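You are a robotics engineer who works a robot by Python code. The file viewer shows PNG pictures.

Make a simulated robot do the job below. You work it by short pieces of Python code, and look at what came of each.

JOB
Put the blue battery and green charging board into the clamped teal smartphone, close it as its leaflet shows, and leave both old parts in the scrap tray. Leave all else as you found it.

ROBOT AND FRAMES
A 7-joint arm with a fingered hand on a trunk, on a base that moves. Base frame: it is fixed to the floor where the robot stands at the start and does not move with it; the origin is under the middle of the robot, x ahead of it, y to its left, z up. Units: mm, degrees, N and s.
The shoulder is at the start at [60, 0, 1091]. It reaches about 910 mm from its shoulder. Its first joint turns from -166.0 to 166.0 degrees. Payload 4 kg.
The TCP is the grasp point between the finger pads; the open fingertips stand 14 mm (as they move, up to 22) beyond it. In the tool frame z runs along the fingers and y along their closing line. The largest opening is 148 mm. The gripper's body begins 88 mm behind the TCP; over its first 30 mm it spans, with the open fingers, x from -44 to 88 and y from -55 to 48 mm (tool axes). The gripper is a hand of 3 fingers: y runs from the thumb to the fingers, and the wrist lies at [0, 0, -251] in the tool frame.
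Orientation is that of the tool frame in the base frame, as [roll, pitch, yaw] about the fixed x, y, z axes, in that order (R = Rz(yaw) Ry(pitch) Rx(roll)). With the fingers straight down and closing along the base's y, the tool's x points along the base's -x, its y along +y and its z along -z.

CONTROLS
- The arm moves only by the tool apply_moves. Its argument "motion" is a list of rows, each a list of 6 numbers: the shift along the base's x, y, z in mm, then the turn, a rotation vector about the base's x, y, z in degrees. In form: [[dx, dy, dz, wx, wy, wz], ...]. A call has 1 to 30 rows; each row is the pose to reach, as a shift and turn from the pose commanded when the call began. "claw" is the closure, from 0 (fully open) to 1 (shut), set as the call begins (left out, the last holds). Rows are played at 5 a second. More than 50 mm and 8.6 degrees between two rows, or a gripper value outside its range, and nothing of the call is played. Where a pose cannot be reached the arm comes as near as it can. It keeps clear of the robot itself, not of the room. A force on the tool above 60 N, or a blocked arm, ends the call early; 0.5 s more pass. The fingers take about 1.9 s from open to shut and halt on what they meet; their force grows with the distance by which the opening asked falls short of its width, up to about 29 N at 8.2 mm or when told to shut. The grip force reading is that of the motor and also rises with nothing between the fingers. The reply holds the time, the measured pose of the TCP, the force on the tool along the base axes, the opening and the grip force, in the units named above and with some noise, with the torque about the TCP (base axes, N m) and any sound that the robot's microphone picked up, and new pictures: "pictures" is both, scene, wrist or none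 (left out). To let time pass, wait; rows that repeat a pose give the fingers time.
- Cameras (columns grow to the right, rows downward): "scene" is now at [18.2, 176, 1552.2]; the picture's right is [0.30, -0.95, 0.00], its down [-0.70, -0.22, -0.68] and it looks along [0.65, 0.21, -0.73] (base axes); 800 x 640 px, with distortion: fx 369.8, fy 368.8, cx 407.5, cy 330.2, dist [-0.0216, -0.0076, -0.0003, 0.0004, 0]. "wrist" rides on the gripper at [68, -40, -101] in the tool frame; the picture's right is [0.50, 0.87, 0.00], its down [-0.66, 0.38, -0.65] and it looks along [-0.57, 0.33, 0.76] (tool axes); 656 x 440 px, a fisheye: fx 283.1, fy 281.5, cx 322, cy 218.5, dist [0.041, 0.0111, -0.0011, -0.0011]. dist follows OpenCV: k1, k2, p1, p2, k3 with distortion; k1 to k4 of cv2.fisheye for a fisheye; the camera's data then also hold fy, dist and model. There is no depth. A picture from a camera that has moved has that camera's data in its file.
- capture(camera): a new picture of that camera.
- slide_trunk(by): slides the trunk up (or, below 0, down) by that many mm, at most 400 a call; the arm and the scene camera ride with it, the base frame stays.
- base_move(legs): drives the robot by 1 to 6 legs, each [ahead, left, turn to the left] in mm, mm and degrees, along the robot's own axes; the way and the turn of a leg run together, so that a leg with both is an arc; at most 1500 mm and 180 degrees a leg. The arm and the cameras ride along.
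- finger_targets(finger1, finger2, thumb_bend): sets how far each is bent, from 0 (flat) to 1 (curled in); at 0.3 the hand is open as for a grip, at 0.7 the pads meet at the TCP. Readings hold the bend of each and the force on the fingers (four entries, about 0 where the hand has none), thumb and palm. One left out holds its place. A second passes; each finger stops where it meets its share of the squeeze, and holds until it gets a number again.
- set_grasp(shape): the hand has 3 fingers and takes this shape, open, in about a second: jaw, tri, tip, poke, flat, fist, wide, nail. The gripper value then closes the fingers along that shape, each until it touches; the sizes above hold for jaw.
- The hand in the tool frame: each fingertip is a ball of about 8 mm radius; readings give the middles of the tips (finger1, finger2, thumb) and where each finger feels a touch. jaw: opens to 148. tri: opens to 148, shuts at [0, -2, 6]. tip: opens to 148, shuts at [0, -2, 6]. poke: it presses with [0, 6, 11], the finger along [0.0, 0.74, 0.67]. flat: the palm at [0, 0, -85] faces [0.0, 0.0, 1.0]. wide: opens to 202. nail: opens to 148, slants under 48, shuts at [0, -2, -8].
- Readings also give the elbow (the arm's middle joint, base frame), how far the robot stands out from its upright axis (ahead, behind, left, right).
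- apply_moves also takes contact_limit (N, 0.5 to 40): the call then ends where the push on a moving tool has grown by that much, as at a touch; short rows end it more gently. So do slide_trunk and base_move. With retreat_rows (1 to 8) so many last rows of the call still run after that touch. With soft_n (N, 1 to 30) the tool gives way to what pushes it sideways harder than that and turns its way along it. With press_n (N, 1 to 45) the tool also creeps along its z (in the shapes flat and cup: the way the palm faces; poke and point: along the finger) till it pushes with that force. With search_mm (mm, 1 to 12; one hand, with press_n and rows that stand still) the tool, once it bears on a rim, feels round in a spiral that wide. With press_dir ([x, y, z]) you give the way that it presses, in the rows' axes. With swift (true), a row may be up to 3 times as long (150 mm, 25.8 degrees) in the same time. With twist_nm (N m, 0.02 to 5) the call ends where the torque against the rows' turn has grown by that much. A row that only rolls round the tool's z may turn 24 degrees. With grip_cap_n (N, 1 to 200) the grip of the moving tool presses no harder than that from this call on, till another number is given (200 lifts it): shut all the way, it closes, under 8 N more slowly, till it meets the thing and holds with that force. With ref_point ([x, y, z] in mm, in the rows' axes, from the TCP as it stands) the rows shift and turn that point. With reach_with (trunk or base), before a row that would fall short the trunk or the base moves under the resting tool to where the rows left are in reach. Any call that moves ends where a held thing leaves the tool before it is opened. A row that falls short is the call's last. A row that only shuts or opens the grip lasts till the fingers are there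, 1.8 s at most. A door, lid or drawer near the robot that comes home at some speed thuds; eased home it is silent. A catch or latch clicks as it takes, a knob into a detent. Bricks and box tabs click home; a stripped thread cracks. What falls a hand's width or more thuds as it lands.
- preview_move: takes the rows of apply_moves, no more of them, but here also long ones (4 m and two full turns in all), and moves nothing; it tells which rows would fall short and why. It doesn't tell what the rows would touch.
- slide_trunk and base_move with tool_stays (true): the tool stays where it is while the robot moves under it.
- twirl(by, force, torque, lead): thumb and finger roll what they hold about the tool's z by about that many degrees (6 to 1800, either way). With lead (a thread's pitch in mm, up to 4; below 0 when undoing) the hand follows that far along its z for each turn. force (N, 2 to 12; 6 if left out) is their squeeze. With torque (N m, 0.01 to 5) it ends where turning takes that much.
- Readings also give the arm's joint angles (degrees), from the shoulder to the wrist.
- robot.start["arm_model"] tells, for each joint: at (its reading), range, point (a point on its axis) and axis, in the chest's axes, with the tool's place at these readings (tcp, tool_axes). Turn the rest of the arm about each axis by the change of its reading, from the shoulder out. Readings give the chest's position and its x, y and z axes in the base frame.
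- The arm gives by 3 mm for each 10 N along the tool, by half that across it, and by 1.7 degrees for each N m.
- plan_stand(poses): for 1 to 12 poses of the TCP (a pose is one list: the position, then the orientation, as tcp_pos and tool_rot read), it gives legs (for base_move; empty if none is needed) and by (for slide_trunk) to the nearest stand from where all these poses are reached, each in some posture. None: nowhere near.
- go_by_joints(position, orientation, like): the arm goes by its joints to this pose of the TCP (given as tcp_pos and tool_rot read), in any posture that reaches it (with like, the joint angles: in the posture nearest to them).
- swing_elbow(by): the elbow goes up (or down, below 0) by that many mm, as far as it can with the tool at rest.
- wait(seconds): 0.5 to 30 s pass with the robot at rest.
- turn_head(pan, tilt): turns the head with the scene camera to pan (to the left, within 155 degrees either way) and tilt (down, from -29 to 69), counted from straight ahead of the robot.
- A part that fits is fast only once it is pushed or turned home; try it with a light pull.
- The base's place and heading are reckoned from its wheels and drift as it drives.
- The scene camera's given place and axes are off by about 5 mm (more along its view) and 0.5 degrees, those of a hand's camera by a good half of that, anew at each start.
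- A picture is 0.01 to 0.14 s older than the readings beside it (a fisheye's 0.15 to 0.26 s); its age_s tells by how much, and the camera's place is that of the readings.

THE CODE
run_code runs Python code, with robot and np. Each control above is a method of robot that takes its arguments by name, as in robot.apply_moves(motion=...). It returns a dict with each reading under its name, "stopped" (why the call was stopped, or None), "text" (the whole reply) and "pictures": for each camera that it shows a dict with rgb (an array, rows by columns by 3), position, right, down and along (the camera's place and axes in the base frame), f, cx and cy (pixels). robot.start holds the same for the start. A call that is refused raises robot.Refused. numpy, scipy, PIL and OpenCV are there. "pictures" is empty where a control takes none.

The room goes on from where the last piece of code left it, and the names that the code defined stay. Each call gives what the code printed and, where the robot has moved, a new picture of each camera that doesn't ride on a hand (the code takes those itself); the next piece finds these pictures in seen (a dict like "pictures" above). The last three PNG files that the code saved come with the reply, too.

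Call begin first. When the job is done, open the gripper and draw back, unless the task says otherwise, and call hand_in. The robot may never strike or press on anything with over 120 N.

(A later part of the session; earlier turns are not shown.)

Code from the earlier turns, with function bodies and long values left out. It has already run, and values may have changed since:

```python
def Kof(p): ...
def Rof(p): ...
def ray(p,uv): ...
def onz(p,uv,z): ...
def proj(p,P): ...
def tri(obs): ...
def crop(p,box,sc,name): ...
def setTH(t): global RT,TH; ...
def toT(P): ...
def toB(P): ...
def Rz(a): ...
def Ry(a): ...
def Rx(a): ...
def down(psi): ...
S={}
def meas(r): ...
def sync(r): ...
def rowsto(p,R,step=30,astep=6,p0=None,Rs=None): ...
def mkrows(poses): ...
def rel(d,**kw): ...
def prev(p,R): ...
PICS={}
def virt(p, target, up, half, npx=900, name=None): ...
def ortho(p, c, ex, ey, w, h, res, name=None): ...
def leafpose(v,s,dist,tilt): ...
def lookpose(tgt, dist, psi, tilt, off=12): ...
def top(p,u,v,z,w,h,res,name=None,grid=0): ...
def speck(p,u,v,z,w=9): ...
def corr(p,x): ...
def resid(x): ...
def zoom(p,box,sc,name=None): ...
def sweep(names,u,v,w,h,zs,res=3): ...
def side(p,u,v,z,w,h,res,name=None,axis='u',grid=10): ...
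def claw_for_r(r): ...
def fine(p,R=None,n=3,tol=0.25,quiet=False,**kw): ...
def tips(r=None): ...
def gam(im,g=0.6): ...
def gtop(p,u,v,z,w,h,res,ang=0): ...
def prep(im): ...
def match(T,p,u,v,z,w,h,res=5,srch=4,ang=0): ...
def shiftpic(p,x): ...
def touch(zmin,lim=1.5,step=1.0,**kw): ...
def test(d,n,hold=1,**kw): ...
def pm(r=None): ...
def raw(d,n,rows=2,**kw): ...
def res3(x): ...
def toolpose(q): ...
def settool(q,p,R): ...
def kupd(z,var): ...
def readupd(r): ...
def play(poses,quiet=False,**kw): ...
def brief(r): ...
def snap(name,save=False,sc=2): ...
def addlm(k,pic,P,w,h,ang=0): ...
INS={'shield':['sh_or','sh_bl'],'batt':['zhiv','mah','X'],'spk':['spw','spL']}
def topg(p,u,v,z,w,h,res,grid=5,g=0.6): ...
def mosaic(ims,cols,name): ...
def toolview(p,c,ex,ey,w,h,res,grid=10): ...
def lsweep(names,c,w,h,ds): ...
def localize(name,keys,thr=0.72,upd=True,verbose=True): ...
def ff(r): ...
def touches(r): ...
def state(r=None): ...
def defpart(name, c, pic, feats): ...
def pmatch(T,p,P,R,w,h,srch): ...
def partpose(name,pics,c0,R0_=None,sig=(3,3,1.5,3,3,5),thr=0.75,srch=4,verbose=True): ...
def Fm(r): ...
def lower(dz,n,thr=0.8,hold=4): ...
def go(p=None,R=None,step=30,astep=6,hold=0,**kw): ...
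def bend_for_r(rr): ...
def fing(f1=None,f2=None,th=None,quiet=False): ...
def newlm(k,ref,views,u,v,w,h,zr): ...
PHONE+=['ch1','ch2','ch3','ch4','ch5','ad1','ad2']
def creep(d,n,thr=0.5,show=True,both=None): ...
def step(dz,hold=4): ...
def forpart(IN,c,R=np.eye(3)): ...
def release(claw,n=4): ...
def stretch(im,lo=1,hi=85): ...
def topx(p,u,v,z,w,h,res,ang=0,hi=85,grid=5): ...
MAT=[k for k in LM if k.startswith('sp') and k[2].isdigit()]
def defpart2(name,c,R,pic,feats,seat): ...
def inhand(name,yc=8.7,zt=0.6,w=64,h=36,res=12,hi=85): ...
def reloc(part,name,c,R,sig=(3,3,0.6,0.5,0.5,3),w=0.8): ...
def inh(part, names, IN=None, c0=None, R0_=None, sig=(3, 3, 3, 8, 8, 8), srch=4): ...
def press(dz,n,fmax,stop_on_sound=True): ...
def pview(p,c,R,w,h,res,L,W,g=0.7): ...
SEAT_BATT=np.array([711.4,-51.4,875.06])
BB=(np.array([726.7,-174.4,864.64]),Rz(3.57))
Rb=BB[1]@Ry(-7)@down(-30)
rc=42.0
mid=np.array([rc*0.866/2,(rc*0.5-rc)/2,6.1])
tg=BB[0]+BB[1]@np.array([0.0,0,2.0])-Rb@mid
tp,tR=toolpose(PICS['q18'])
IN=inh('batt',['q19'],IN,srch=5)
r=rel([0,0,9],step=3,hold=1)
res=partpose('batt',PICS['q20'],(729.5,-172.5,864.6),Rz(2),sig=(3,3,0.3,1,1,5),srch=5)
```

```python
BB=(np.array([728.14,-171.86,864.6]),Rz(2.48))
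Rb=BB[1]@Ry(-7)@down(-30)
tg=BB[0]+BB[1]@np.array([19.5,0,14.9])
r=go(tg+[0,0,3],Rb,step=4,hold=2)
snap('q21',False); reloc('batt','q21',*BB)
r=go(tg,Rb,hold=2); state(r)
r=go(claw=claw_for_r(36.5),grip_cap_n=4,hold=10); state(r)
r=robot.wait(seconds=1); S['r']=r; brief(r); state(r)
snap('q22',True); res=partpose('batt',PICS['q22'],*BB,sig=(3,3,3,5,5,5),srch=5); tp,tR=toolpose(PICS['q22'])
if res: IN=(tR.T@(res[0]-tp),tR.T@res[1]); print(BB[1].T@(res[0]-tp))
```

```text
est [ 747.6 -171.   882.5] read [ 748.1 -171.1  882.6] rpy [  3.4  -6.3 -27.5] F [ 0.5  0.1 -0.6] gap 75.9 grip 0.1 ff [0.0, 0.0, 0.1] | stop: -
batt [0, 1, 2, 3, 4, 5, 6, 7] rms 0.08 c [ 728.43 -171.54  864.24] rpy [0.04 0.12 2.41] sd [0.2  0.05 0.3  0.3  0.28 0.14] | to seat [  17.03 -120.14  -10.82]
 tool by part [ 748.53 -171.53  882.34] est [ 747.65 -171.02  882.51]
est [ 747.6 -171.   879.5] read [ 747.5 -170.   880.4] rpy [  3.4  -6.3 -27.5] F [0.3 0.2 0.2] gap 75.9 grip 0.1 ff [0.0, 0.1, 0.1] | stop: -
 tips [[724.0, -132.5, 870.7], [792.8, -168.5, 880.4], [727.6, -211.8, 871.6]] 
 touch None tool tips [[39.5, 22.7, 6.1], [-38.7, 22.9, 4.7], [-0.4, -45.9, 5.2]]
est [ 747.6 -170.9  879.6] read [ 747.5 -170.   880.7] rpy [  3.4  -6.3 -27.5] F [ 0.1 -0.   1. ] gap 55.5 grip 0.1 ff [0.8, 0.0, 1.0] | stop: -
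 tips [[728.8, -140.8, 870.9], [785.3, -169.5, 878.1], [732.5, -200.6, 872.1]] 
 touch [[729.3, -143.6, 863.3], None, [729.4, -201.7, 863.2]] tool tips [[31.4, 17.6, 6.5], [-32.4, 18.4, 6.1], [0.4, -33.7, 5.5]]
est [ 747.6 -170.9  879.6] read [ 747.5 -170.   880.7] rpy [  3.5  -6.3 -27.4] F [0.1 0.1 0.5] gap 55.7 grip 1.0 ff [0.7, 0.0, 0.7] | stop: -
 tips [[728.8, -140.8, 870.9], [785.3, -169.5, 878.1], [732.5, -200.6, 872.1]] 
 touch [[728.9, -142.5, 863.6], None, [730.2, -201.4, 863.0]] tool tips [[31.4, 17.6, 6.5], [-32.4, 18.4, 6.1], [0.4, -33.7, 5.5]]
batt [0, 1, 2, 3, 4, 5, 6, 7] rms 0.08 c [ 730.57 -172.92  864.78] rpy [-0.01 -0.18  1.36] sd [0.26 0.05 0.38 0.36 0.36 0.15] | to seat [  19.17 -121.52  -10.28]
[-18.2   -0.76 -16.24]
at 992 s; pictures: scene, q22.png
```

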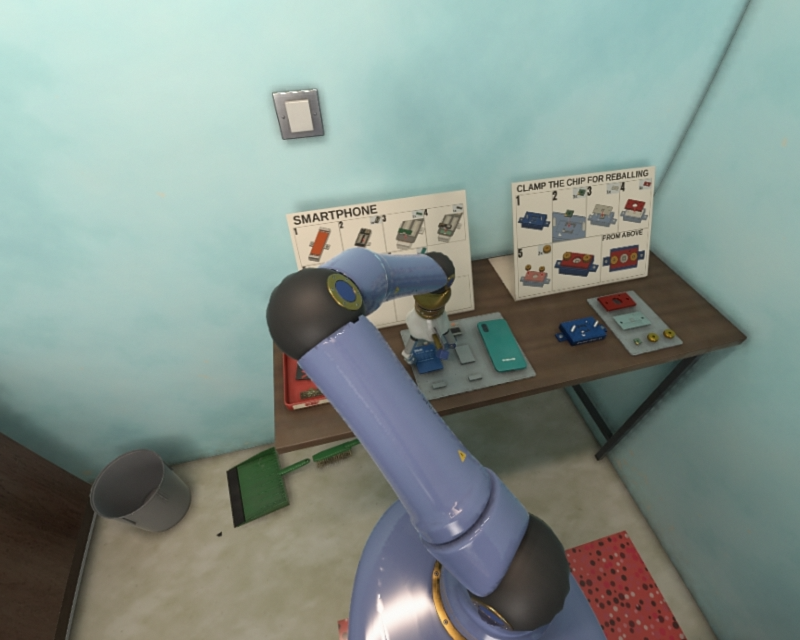

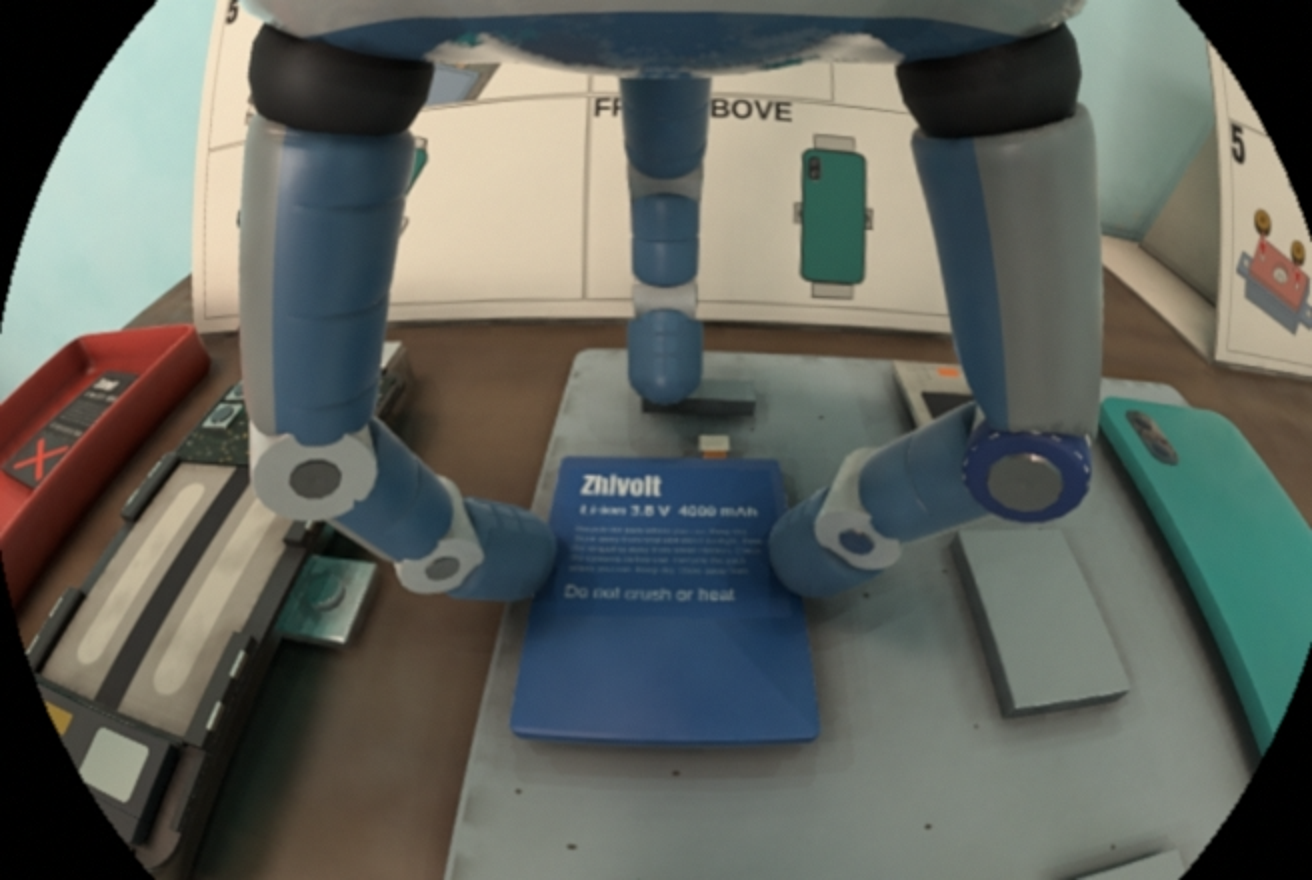

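```python
r,h,st=step(-1.0)
r=go(claw=claw_for_r(32.5),grip_cap_n=5,hold=8); state(r)
r=robot.wait(seconds=1); S['r']=r; brief(r); state(r)
for dz in (0.8,1.0,1.5):
    r,h,st=step(dz)
snap('q23',True); IN=inh('batt',['q23'],IN,srch=5)
```

```text
[ 747.58 -170.87  878.62] [1.7 0.  2.8] g 0.1 F [ 0.6 -0.3  3.6] [[729.6, -144.0, 863.0], None, [731.0, -201.2, 863.8]] [6.  6.1 4.7] [] 
est [ 747.6 -170.9  878.6] read [ 747.6 -170.8  879. ] rpy [  3.3  -6.3 -27.5] F [-0.2 -0.4  3. ] gap 53.7 grip 5.1 ff [4.7, 0.1, 5.9] | stop: -
 tips [[730.7, -140.3, 871.8], [776.1, -170.1, 877.8], [732.2, -201.3, 871.8]] 
 touch [[728.6, -143.6, 862.3], None, [730.1, -200.2, 863.1]] tool tips [[29.7, 19.0, 4.9], [-24.7, 13.7, 4.3], [0.2, -34.5, 4.7]]
est [ 747.6 -170.9  878.6] read [ 747.6 -170.8  879. ] rpy [  3.3  -6.3 -27.5] F [-0.2 -0.2  3.1] gap 53.7 grip 5.3 ff [4.5, 0.0, 6.0] | stop: -
 tips [[730.7, -140.3, 871.8], [776.1, -170.1, 877.8], [732.2, -201.3, 871.8]] 
 touch [[728.7, -143.5, 861.8], None, [731.1, -200.6, 863.2]] tool tips [[29.7, 19.0, 4.9], [-24.7, 13.7, 4.3], [0.2, -34.5, 4.7]]
[ 747.58 -170.86  879.41] [4.2 0.  5.2] g 4.9 F [-0.2 -0.2  1. ] [[729.6, -141.7, 863.0], None, [730.8, -200.4, 864.0]] [4.9 4.3 4.7] [] 
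[ 747.53 -170.82  880.4 ] [3.8 0.  3.8] g 5.2 F [-0.2  0.3 -0.3] [[728.4, -142.5, 863.9], None, [729.6, -200.9, 863.5]] [4.9 4.3 4.7] [] 
[ 747.54 -170.86  881.98] [3.5 0.1 3.5] g 5.1 F [ 0.   0.1 -0.5] [[728.7, -143.1, 866.3], None, [728.2, -201.2, 864.6]] [5.  4.3 4.7] [] 
batt [0, 1, 2, 3, 4, 5, 6, 7] rms 0.08 c [ 730.5  -172.28  866.26] rpy [ 0.67  5.99 -0.27] sd [0.26 0.05 0.37 0.31 0.3  0.15] | to seat [  19.1  -120.88   -8.8 ]
  in hand [ 16.01 -10.03  13.52]
at 1000 s; pictures: scene, q23.png
```

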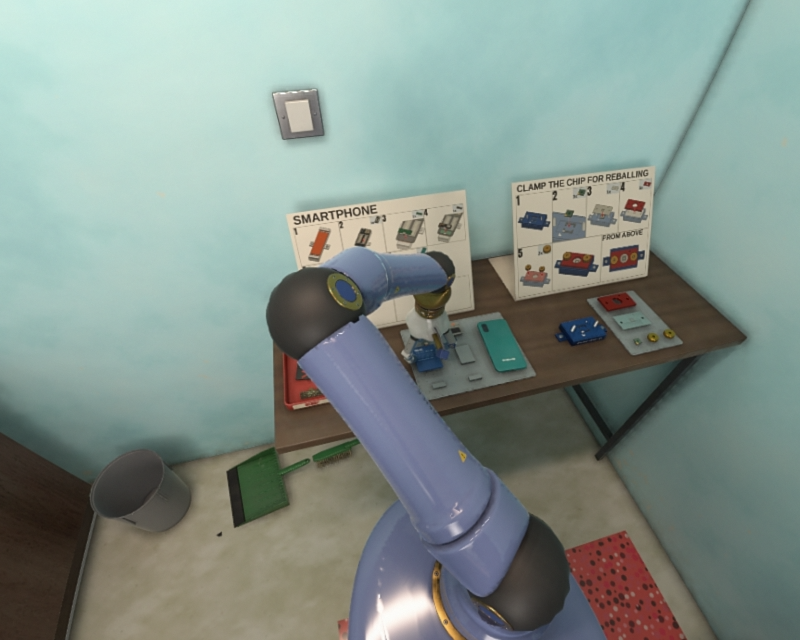

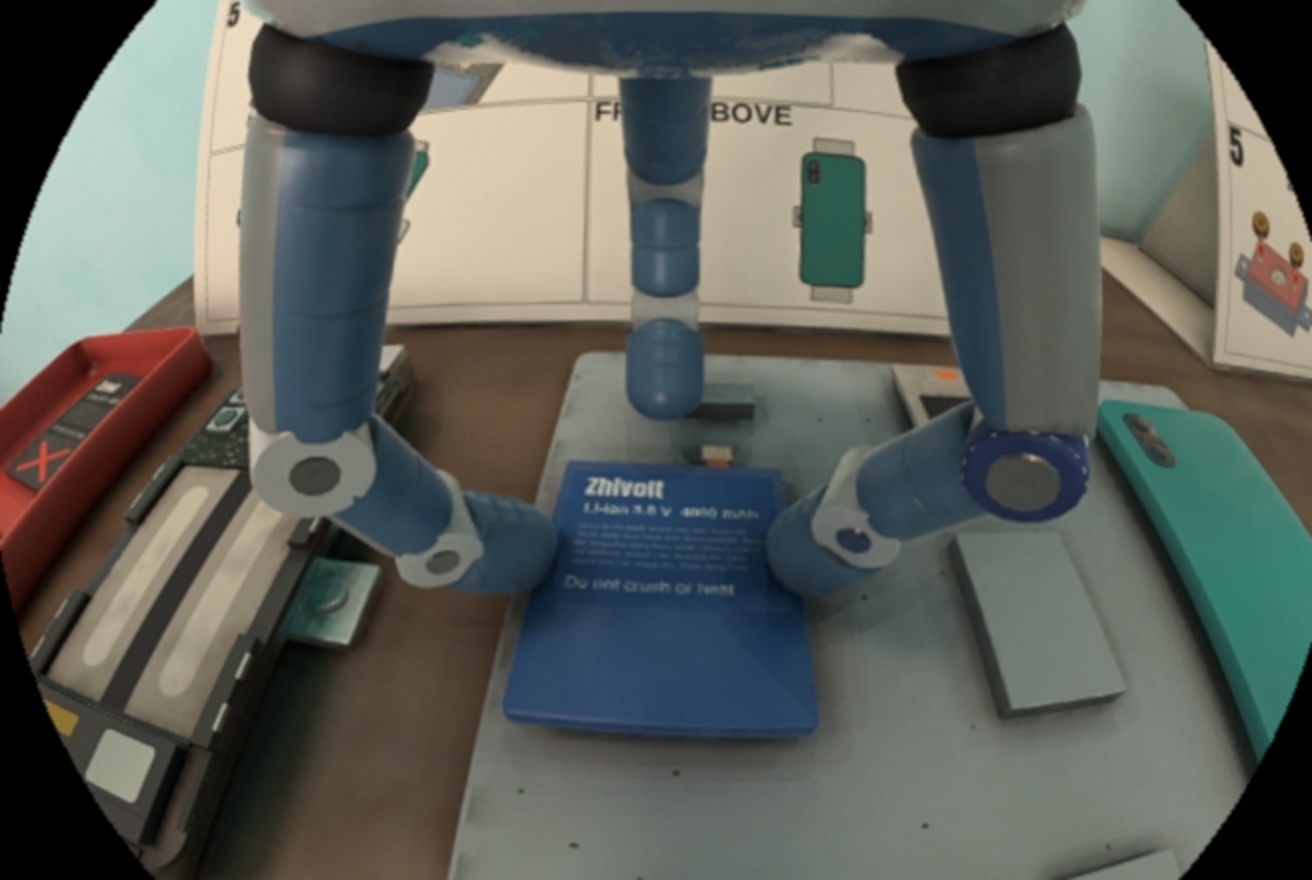

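```python
r,h,st=step(1.5)
snap('q24',False); IN=inh('batt',['q24'],IN,srch=5)
r,h,st=step(1.5)
snap('q25',True); IN=inh('batt',['q25'],IN,srch=5)
```

```text
[ 747.57 -170.87  883.47] [3.4 0.  3.4] g 5.2 F [ 0.1 -0.1 -0.6] [[729.2, -143.1, 867.3], None, [728.3, -201.6, 866.7]] [5.  4.3 4.7] [] 
batt [0, 1, 2, 3, 4, 5, 6, 7] rms 0.07 c [ 730.55 -172.29  867.71] rpy [ 0.73  6.48 -0.29] sd [0.26 0.05 0.38 0.3  0.29 0.14] | to seat [  19.15 -120.89   -7.35]
  in hand [ 15.99 -10.03  13.56]
[ 747.63 -170.87  885.03] [3.5 0.  3.6] g 5.1 F [-0.2  0.3 -0.2] [[728.7, -143.4, 868.6], None, [728.8, -201.0, 868.6]] [5.  4.3 4.7] [] 
batt [0, 1, 2, 3, 4, 5, 6, 7] rms 0.07 c [ 730.62 -172.3   869.25] rpy [ 0.74  6.55 -0.28] sd [0.26 0.05 0.38 0.3  0.28 0.14] | to seat [  19.22 -120.9    -5.81]
  in hand [ 15.98 -10.02  13.59]
at 1003 s; pictures: scene, q25.png
```

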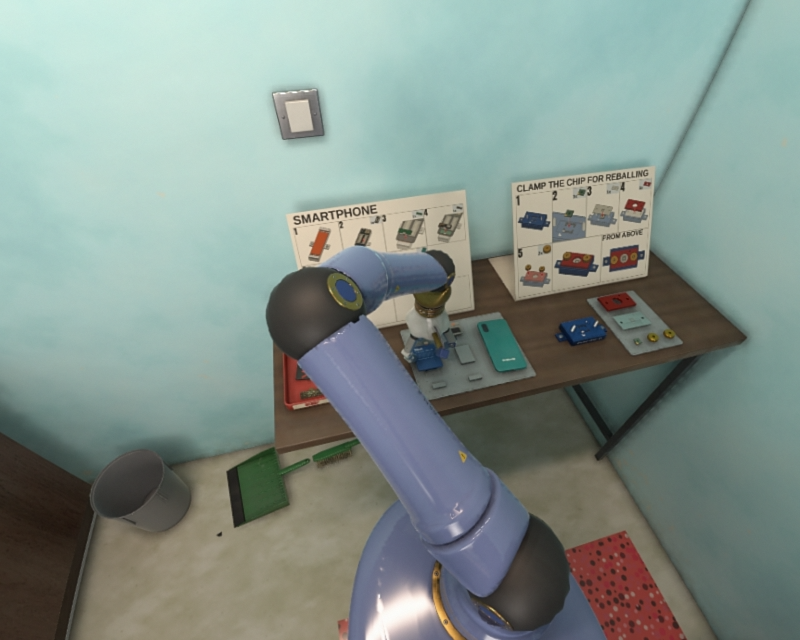

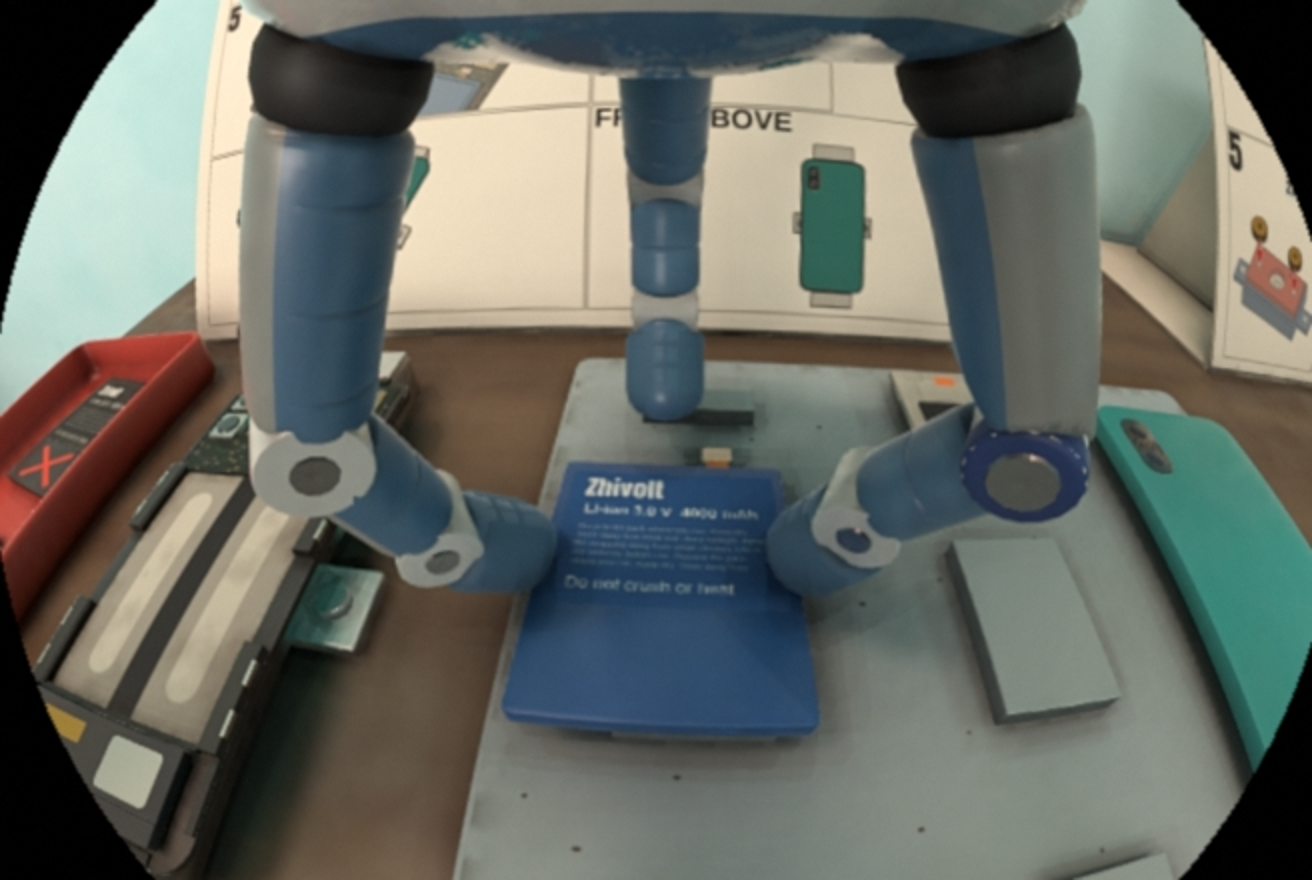

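```python
pt,Rt=forpart(IN,[730.6,-172.3,878]); r=go(pt,Rt,step=3,astep=1.5)
pt,Rt=forpart(IN,[728,-165,888]); r=go(pt,Rt,step=4,astep=1.5,hold=1)
snap('q26',False); IN=inh('batt',['q26'],IN,srch=5)
pt,Rt=forpart(IN,SEAT_BATT+[0,0,13]); r=go(pt,Rt,step=7,astep=1.5,hold=2)
snap('q27',True); localize('q27',PHONE+INS['spk']); snap('q28'); localize('q28',PHONE+INS['spk'])
IN=inh('batt',['q27','q28'],IN,srch=5)
```

```text
est [ 745.7 -170.5  895.6] read [ 746.3 -168.9  895.9] rpy [  5.9 -12.3 -27.8] F [-0.8  0.3 -1.2] gap 53.2 grip 5.2 ff [3.5, 0.1, 3.4] | stop: -
est [ 743.2 -163.2  905.6] read [ 744.1 -162.2  905.3] rpy [  5.9 -12.3 -27.8] F [-0.8  0.6 -0.4] gap 53.2 grip 4.9 ff [3.4, 0.0, 3.4] | stop: -
batt [0, 1, 2, 3, 4, 5, 6, 7] rms 0.1 c [ 728.24 -164.96  887.8 ] rpy [0.14 2.81 0.02] sd [0.34 0.05 0.39 0.31 0.29 0.17] | to seat [  16.84 -113.56   12.74]
  in hand [15.86 -9.99 13.81]
est [725.4 -49.5 906.5] read [725.5 -49.2 906.4] rpy [  7.2 -14.7 -28.2] F [-0.3 -0.3 -0.5] gap 53.2 grip 4.4 ff [3.4, 0.1, 3.4] | stop: -
loc q27 11 rms 0.3 dx [ 1.16 -0.26 -0.02  0.01 -0.   -0.03] tool [725.46 -49.13 906.78] [  7.5  -14.65 -28.25] est [725.45 -49.49 906.51]
loc q28 11 rms 0.31 dx [ 1.2  -0.3   0.    0.01  0.01 -0.03] tool [725.5  -49.18 906.8 ] [  7.5  -14.65 -28.25] est [725.46 -49.25 906.66]
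batt [0, 1, 2, 3, 4, 5, 6, 7, 0, 1, 2, 3, 4, 5, 6, 7] rms 0.13 c [711.59 -50.89 888.02] rpy [ 0.27  8.3  -0.18] sd [0.3  0.04 0.31 0.2  0.19 0.12] | to seat [ 0.19  0.51 12.96]
  in hand [15.8  -9.94 14.02]
at 1012 s; pictures: scene, q27.png
```

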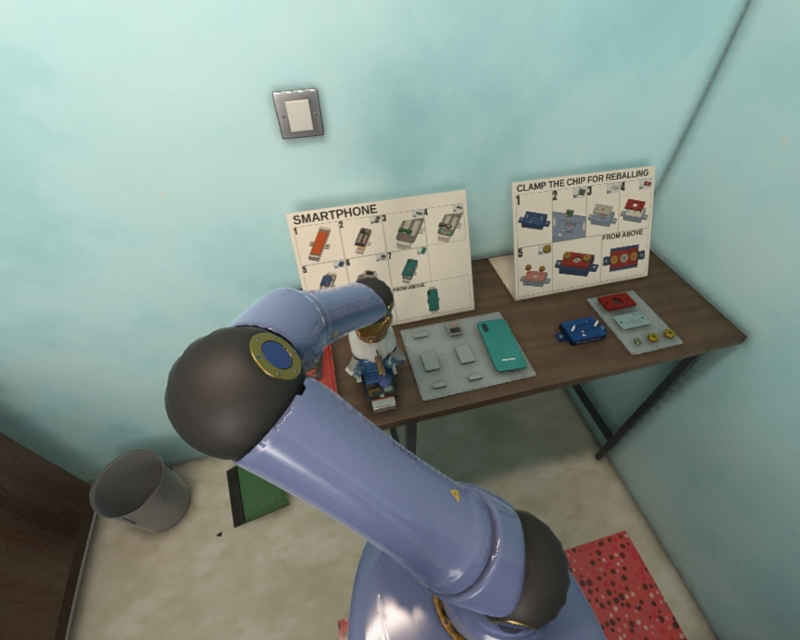

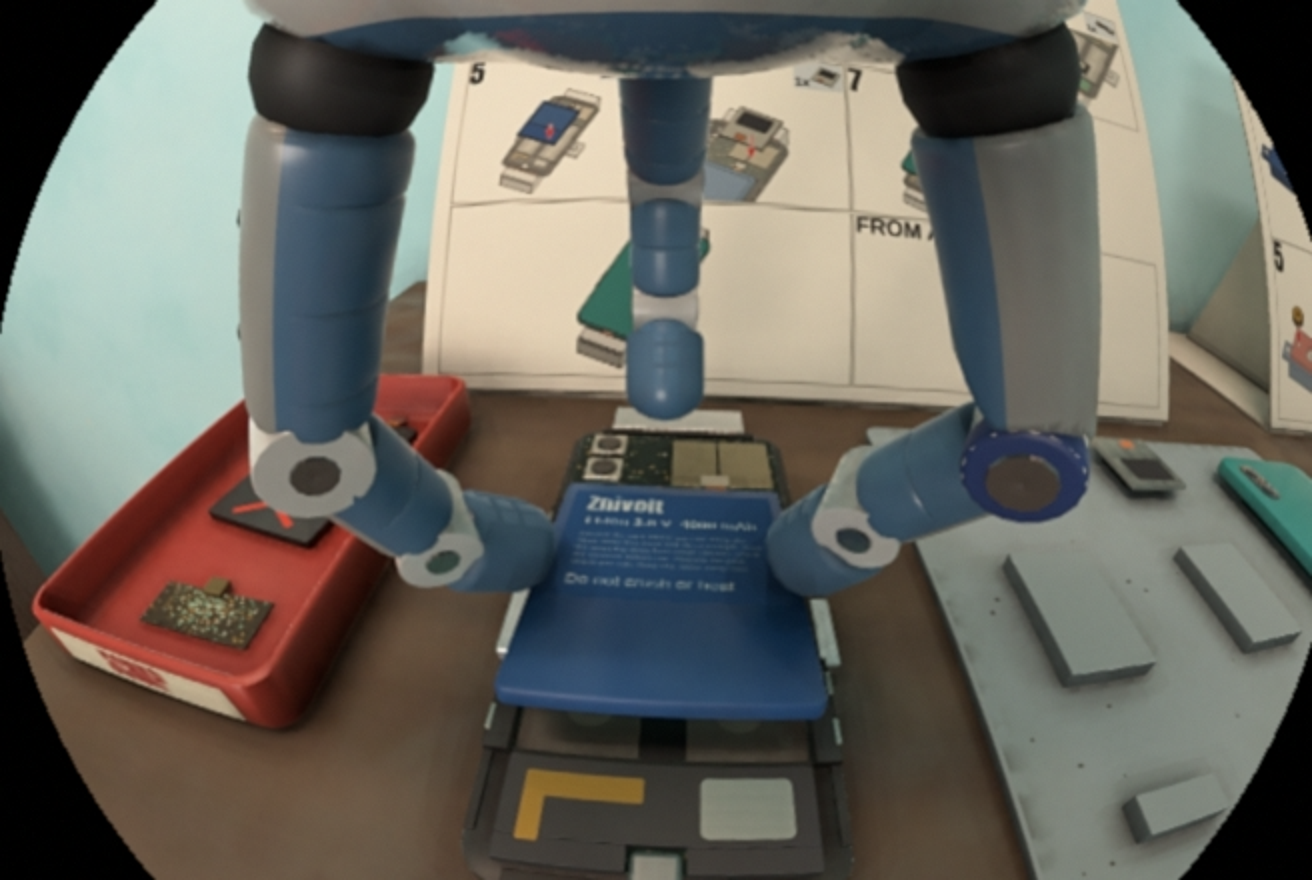

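```python
def bm(tag):
    global IN
    snap(tag); localize(tag,PHONE+INS['spk'])
    I=inh('batt',[tag],IN,srch=5)
    if I is not None: IN=I
    return S['p']+S['R']@IN[0], S['R']@IN[1]
r=rel([0.1,-0.5,-3.5],step=2,hold=1)
c,R=bm('q29')
r=rel([0,0,-2],step=1,hold=1)
c,R=bm('q30')
r=rel([0,0,-2],step=1,hold=1)
c,R=bm('q31')
zoom(PICS['q31'],(200,170,460,440),4,'z.png')
```

```text
est [725.5 -49.7 903.2] read [724.8 -48.8 903.1] rpy [  7.3 -14.6 -28.4] F [-0.7 -0.1 -0.6] gap 53.2 grip 5.0 ff [3.5, 0.0, 3.4] | stop: -
loc q29 12 rms 0.27 dx [ 0.74  0.09 -0.27  0.01 -0.01  0.02] tool [725.71 -49.38 903.59] [  7.41 -14.74 -28.28] est [725.54 -49.68 903.2 ]
batt [0, 1, 2, 3, 4, 5, 6, 7] rms 0.14 c [711.66 -51.27 884.65] rpy [ 0.22  8.53 -0.22] sd [0.41 0.06 0.42 0.28 0.26 0.17] | to seat [0.26 0.13 9.59]
  in hand [15.83 -9.97 13.95]
est [725.6 -49.5 901.3] read [725.9 -48.2 901. ] rpy [  7.3 -14.6 -28.3] F [ 0.  -0.4 -0.9] gap 53.2 grip 4.8 ff [3.4, 0.0, 3.5] | stop: -
loc q30 12 rms 0.23 dx [-0.42 -0.23 -0.67  0.03 -0.04 -0.08] tool [726.05 -49.06 901.54] [  7.42 -14.64 -28.25] est [725.6  -49.53 901.29]
batt [0, 1, 2, 3, 4, 5, 6, 7] rms 0.12 c [711.77 -51.11 882.69] rpy [ 0.24  8.71 -0.23] sd [0.41 0.06 0.42 0.27 0.25 0.17] | to seat [0.37 0.29 7.63]
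  in hand [15.83 -9.97 13.97]
est [725.7 -49.4 899.3] read [726.6 -48.1 898.9] rpy [  7.3 -14.6 -28.3] F [-0.4 -0.4 -1.1] gap 53.2 grip 5.2 ff [3.3, 0.1, 3.4] | stop: -
loc q31 13 rms 0.2 dx [ 0.63 -0.37 -0.46  0.02 -0.13  0.01] tool [726.05 -49.11 899.53] [  7.33 -14.81 -28.22] est [725.74 -49.38 899.32]
batt [0, 1, 2, 3, 4, 5, 6, 7] rms 0.11 c [712.13 -51.03 880.47] rpy [ 0.23  7.61 -0.21] sd [0.39 0.05 0.4  0.28 0.26 0.16] | to seat [0.73 0.37 5.41]
  in hand [15.68 -9.87 14.26]
at 1016 s; pictures: scene, z.png
```

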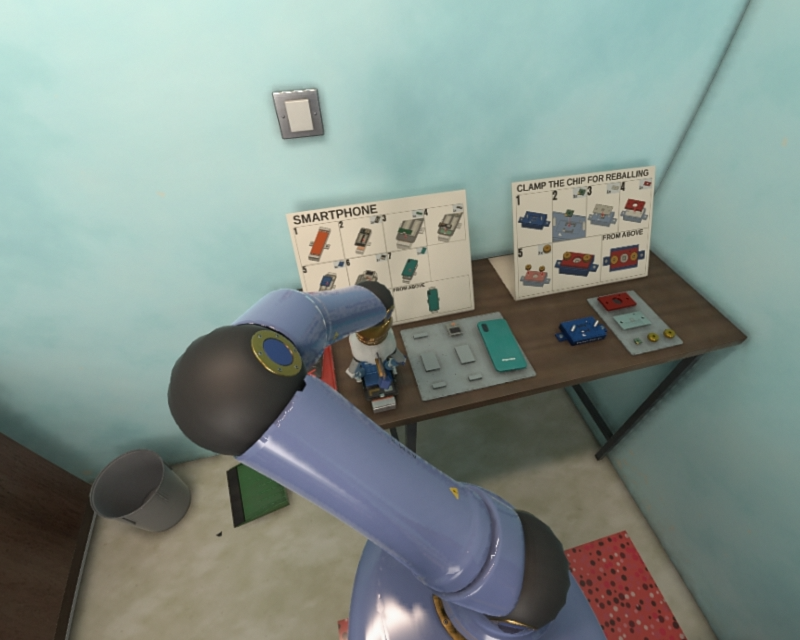

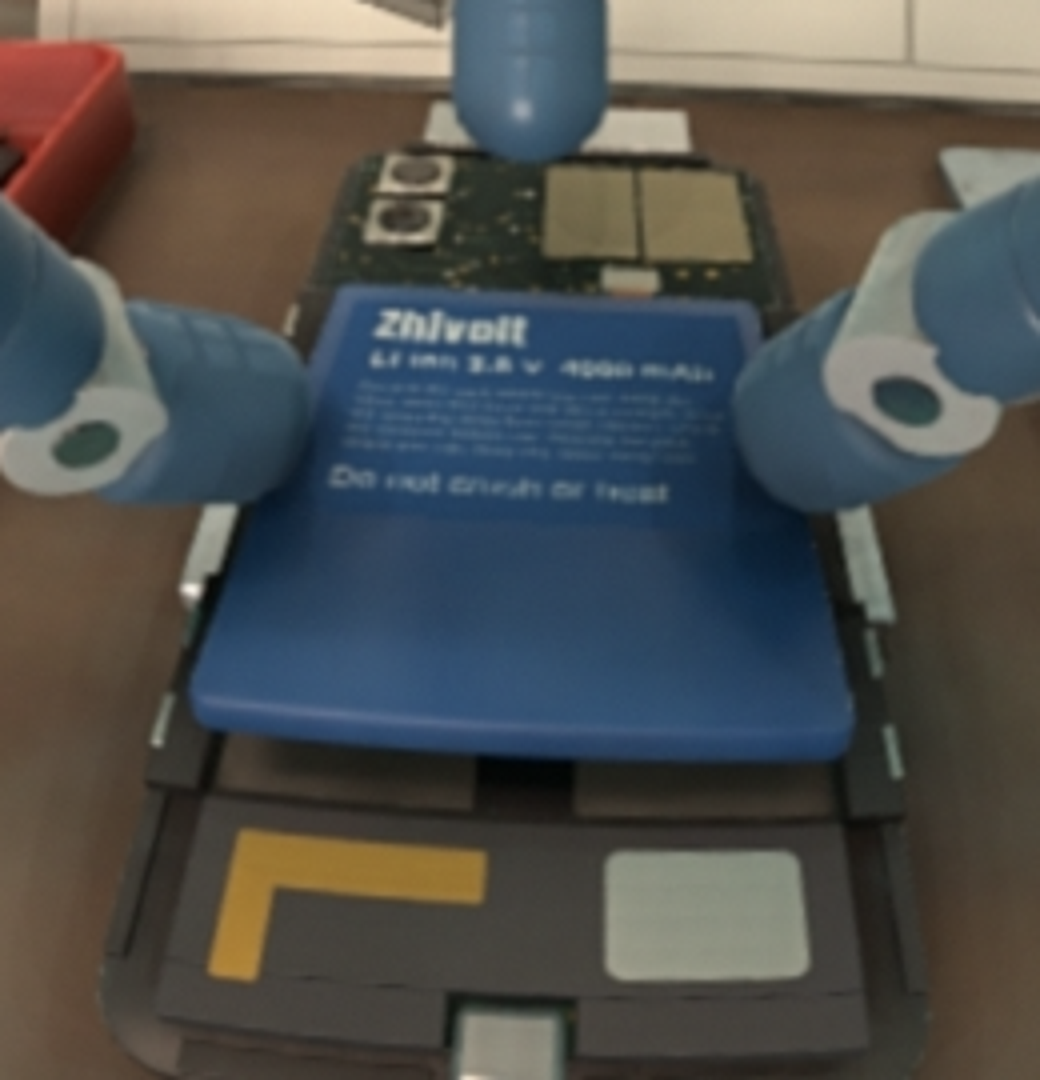

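```python
r=rel([-0.35,-0.5,-1.5],step=1,hold=1)
c,R=bm('q32'); res=partpose('batt',PICS['q32'],c,R)
r,h,st=step(-1.2)
c,R=bm('q33'); res=partpose('batt',PICS['q33'],c,R)
zoom(PICS['q33'],(200,170,460,440),4,'z.png')
```

```text
est [725.5 -49.8 897.9] read [725.9 -49.5 897.8] rpy [  7.3 -14.7 -28.3] F [-0.1  0.4 -0.8] gap 53.2 grip 4.8 ff [3.5, 0.1, 3.4] | stop: -
loc q32 14 rms 0.28 dx [ 1.39 -0.62  0.27 -0.03 -0.11  0.  ] tool [725.95 -49.95 898.11] [  7.35 -14.82 -28.23] est [725.46 -49.82 897.86]
batt [0, 1, 2, 3, 4, 5, 6, 7] rms 0.11 c [711.84 -51.56 879.07] rpy [ 0.14  6.09 -0.23] sd [0.43 0.06 0.44 0.26 0.26 0.16] | to seat [ 0.44 -0.16  4.01]
  in hand [15.71 -9.89 14.17]
batt [0, 1, 2, 3, 4, 5, 6, 7] rms 0.11 c [712.25 -51.67 879.27] rpy [ 0.13  6.07 -0.22] sd [0.42 0.06 0.43 0.26 0.26 0.16] | to seat [ 0.85 -0.27  4.21]
[725.55 -49.82 896.7 ] [3.5 0.  3.5] g 4.4 F [ 0.4  0.  -0.8] [[709.5, -22.6, 877.6], None, [708.9, -80.3, 876.8]] [5.  4.3 4.7] [] 
loc q33 12 rms 0.23 dx [ 1.16 -0.15  0.07  0.04 -0.05  0.08] tool [725.1  -49.64 896.73] [  7.45 -14.72 -28.26] est [725.55 -49.82 896.7 ]
batt [0, 1, 2, 3, 4, 5, 6, 7] rms 0.09 c [711.57 -51.49 878.08] rpy [ 0.14  4.64 -0.22] sd [0.36 0.05 0.38 0.26 0.25 0.15] | to seat [ 0.17 -0.09  3.02]
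  in hand [15.8  -9.96 13.92]
batt [0, 1, 2, 3, 4, 5, 6, 7] rms 0.09 c [711.2  -51.33 878.11] rpy [ 0.18  4.65 -0.22] sd [0.36 0.05 0.37 0.26 0.25 0.15] | to seat [-0.2   0.07  3.05]
at 1019 s; pictures: scene, z.png
```

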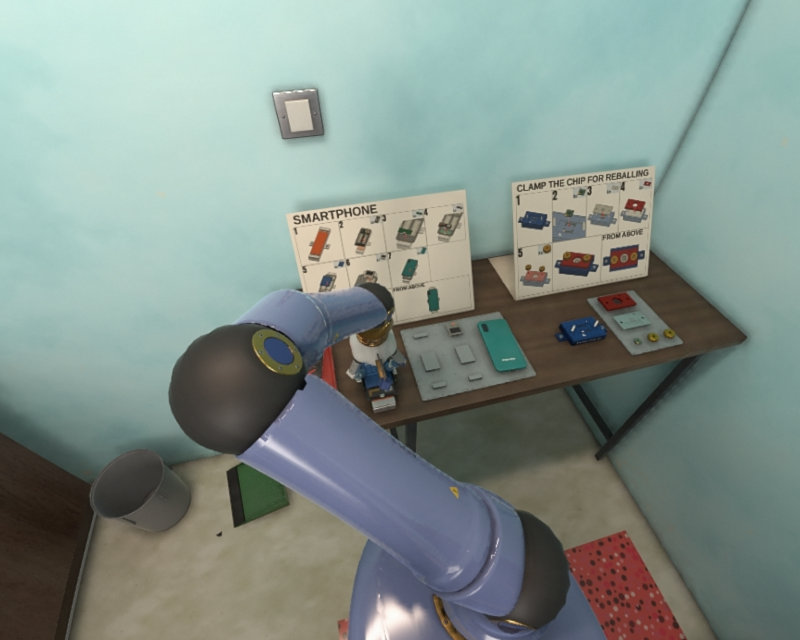

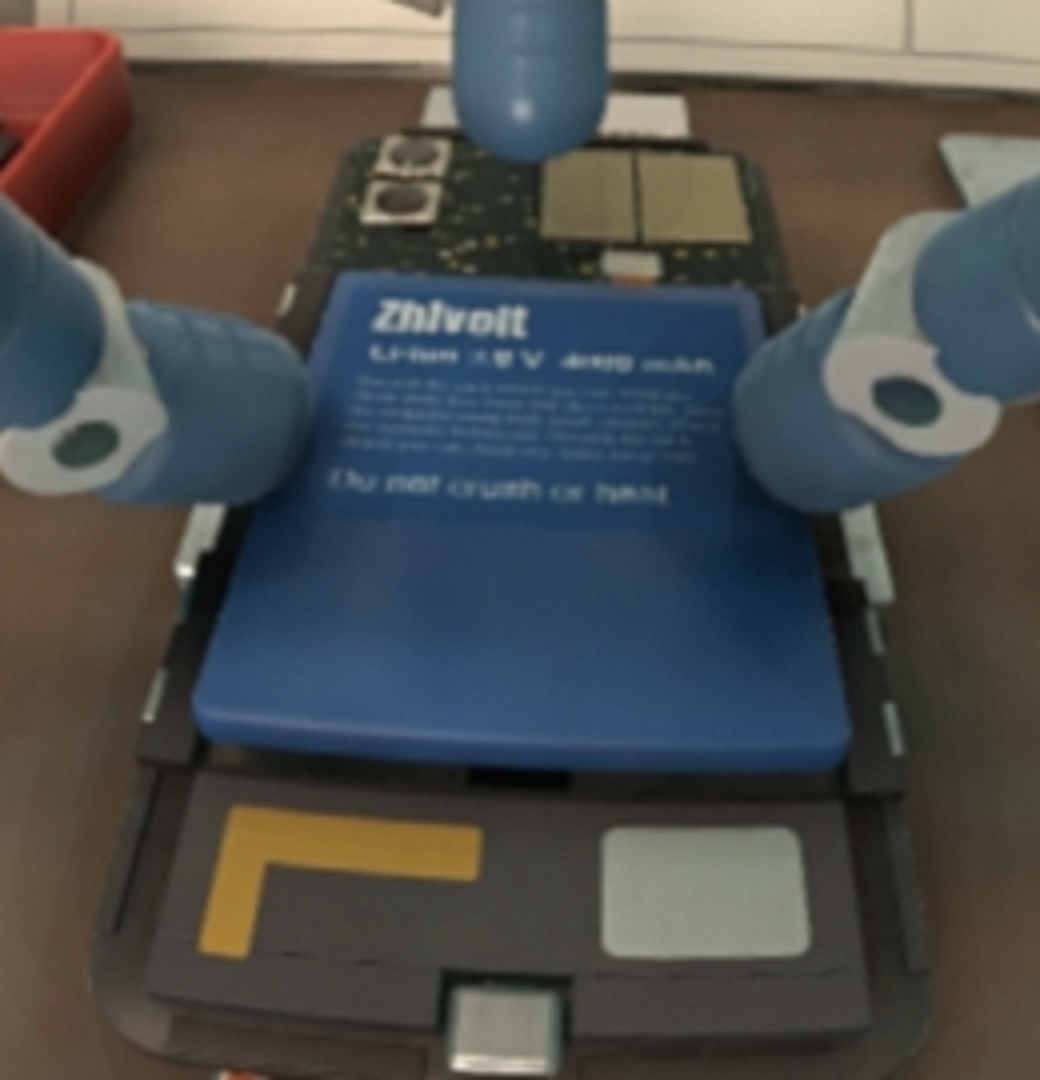

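```python
for i in range(6):
    r,h,st=step(-0.65)
    if i in (1,3): c,R=bm('q34')
    if Fm(r)[2]>1.5 or h or st: break
c,R=bm('q35'); res=partpose('batt',PICS['q35'],c,R)
zoom(PICS['q35'],(200,170,460,440),4,'z.png')
```

```text
[725.47 -49.79 896.05] [3.8 0.1 3.5] g 5.0 F [-0.1  0.5 -0.1] [[709.4, -22.3, 875.9], None, [709.8, -80.4, 876.3]] [5.  4.3 4.7] [] 
[725.46 -49.78 895.43] [3.6 0.  3.6] g 5.4 F [ 0.1 -0.1 -0.8] [[709.5, -22.3, 876.4], None, [710.3, -80.1, 875.8]] [5.  4.3 4.7] [] 
loc q34 12 rms 0.22 dx [ 0.77 -0.68  0.54 -0.01 -0.06 -0.02] tool [725.62 -50.19 895.43] [  7.41 -14.76 -28.26] est [725.46 -49.78 895.43]
batt [0, 1, 2, 3, 4, 5, 6, 7] rms 0.08 c [711.48 -51.55 876.9 ] rpy [ 0.25  2.98 -0.13] sd [0.33 0.05 0.34 0.27 0.26 0.15] | to seat [ 0.08 -0.15  1.84]
  in hand [15.87 -9.99 13.8 ]
[725.49 -49.86 894.78] [3.6 0.1 3.6] g 4.8 F [-0.4  0.1 -0.5] [[709.9, -22.6, 875.1], None, [709.2, -80.0, 876.0]] [5.  4.3 4.7] [] 
[725.46 -49.85 894.15] [3.6 0.1 3.6] g 5.0 F [-0.2  0.5 -0.6] [[709.1, -22.8, 874.2], None, [708.8, -80.0, 875.1]] [5.  4.3 4.7] [] 
loc q34 11 rms 0.23 dx [ 0.69 -0.72  0.52 -0.02 -0.11 -0.  ] tool [725.68 -50.03 895.1 ] [  7.43 -14.81 -28.25] est [725.46 -49.85 894.15]
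batt [0, 1, 2, 3, 4, 5, 6, 7] rms 0.08 c [711.46 -51.59 875.79] rpy [ 0.18  2.6  -0.12] sd [0.34 0.05 0.35 0.28 0.26 0.16] | to seat [ 0.06 -0.19  0.73]
  in hand [ 15.9  -10.01  13.76]
[725.48 -49.87 893.67] [3.5 0.  3.5] g 4.6 F [ 0.1  0.5 -0.6] [[709.6, -22.3, 873.9], None, [709.2, -80.8, 874.0]] [5.  4.3 4.7] [] 
[725.51 -49.88 893.06] [4.2 0.1 3.4] g 5.2 F [ 0.1  0.9 -0.2] [[709.6, -22.8, 872.8], None, [709.7, -79.3, 873.5]] [5.  4.3 4.7] [] 
loc q35 11 rms 0.24 dx [ 0.59  0.19 -0.52  0.04 -0.09 -0.  ] tool [725.72 -50.48 894.02] [  7.48 -14.69 -28.26] est [725.51 -49.88 893.06]
batt [0, 1, 2, 3, 4, 5, 6, 7] rms 0.07 c [711.64 -51.48 874.63] rpy [ 0.09  1.19 -0.1 ] sd [0.32 0.05 0.33 0.28 0.27 0.15] | to seat [ 0.24 -0.08 -0.43]
  in hand [15.9  -9.78 13.88]
batt [0, 1, 2, 3, 4, 5, 6, 7] rms 0.07 c [711.84 -51.95 875.41] rpy [ 0.12  1.19 -0.1 ] sd [0.31 0.05 0.32 0.28 0.27 0.15] | to seat [ 0.44 -0.55  0.35]
at 1026 s; pictures: scene, z.png
```

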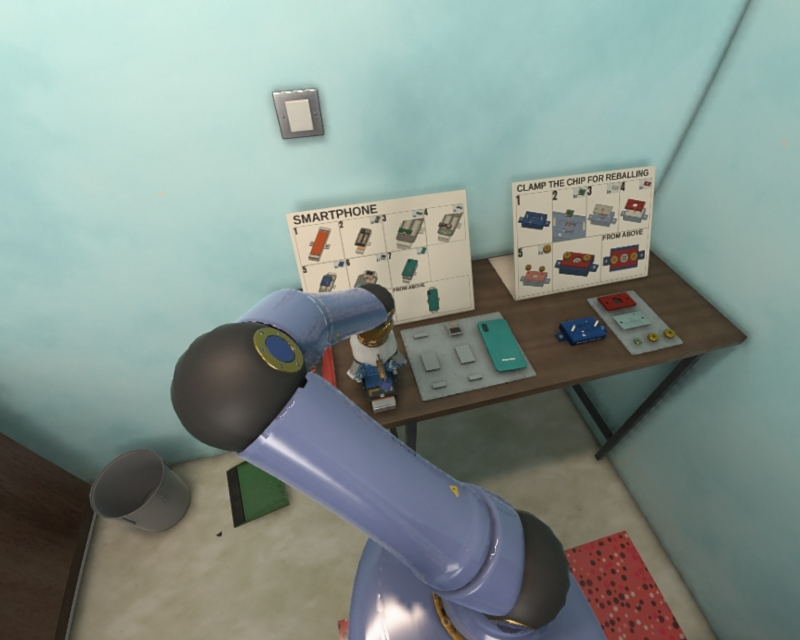

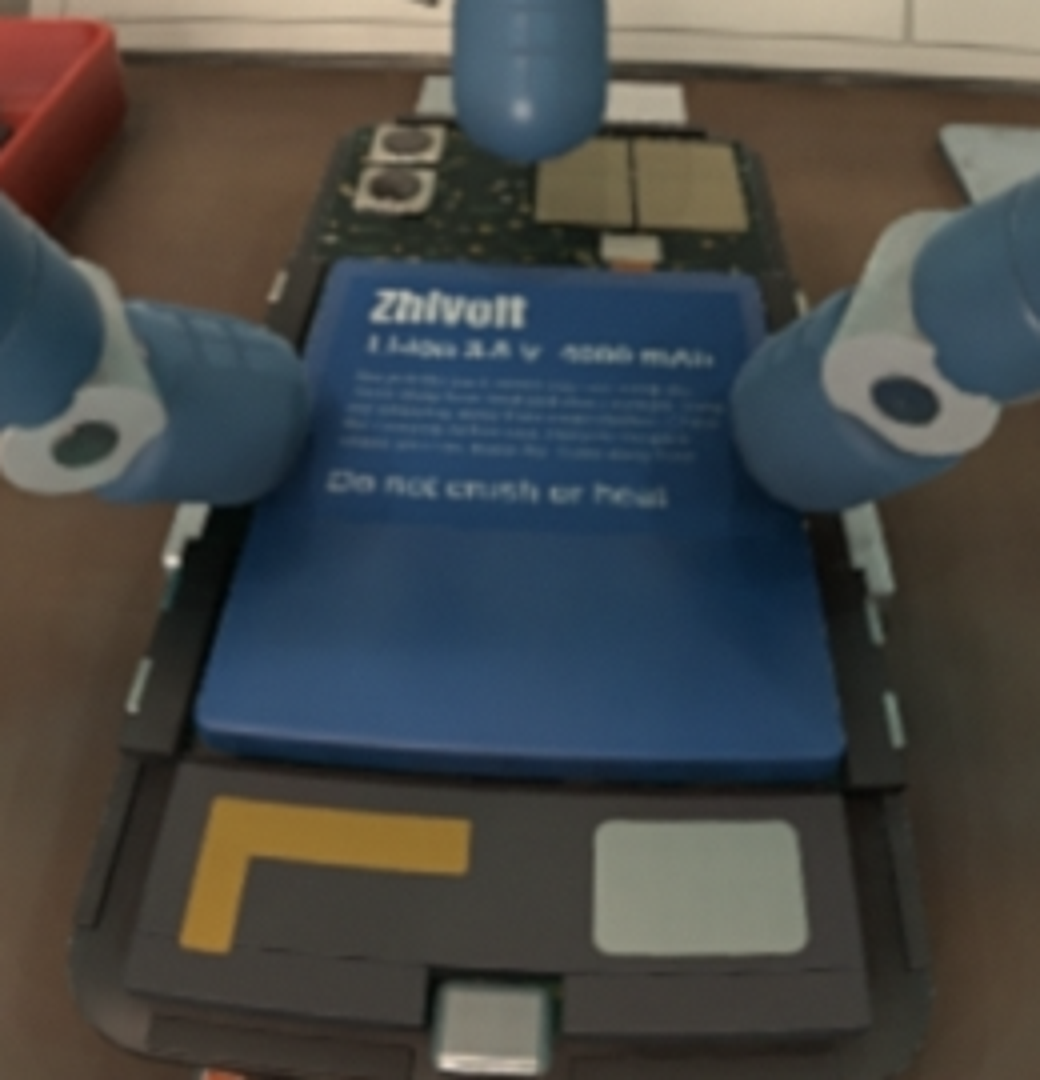

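```python
r=rel([-0.25,0.55,0],hold=2)
for i in range(5):
    r,h,st=step(-0.5)
    if Fm(r)[2]>2.5 or h or st: break
c,R=bm('q36'); res=partpose('batt',PICS['q36'],c,R)
```

```text
est [725.3 -49.5 893.2] read [726.1 -49.8 893.8] rpy [  7.4 -14.7 -28.3] F [ 1.5 -0.3 -0.3] gap 53.2 grip 4.5 ff [3.7, 0.0, 4.0] | stop: -
[725.3  -49.48 892.73] [3.6 0.  3.9] g 5.0 F [1.7 0.1 0.1] [[709.4, -22.0, 873.3], None, [708.6, -79.8, 874.0]] [4.8 4.3 4.7] [] 
[725.29 -49.51 892.27] [3.6 0.1 3.8] g 4.8 F [ 0.2 -0.3  0.5] [[709.7, -22.4, 872.6], None, [708.8, -79.3, 873.4]] [4.8 4.3 4.7] [] 
[725.29 -49.51 891.77] [4.4 0.  5.2] g 5.2 F [ 1.1 -0.2  2.9] [[711.1, -21.0, 872.9], None, [709.3, -79.1, 872.5]] [4.8 4.3 4.7] ['heard: snap'] 
loc q36 11 rms 0.24 dx [ 0.09 -0.31 -0.57 -0.   -0.05 -0.05] tool [725.32 -49.83 892.49] [  7.33 -14.78 -28.16] est [725.29 -49.51 891.77]
batt [0, 1, 2, 3, 4, 5, 6, 7] rms 0.1 c [712.04 -51.04 873.94] rpy [-0.07  0.01 -0.25] sd [0.37 0.06 0.38 0.28 0.29 0.16] | to seat [ 0.64  0.36 -1.12]
  in hand [15.22 -9.35 13.47]
batt [0, 1, 2, 3, 4, 5, 6, 7] rms 0.1 c [712.1 -51.3 874.5] rpy [-0.12 -0.   -0.23] sd [0.37 0.06 0.37 0.28 0.28 0.17] | to seat [ 0.7   0.1  -0.56]
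at 1030 s; pictures: scene
```

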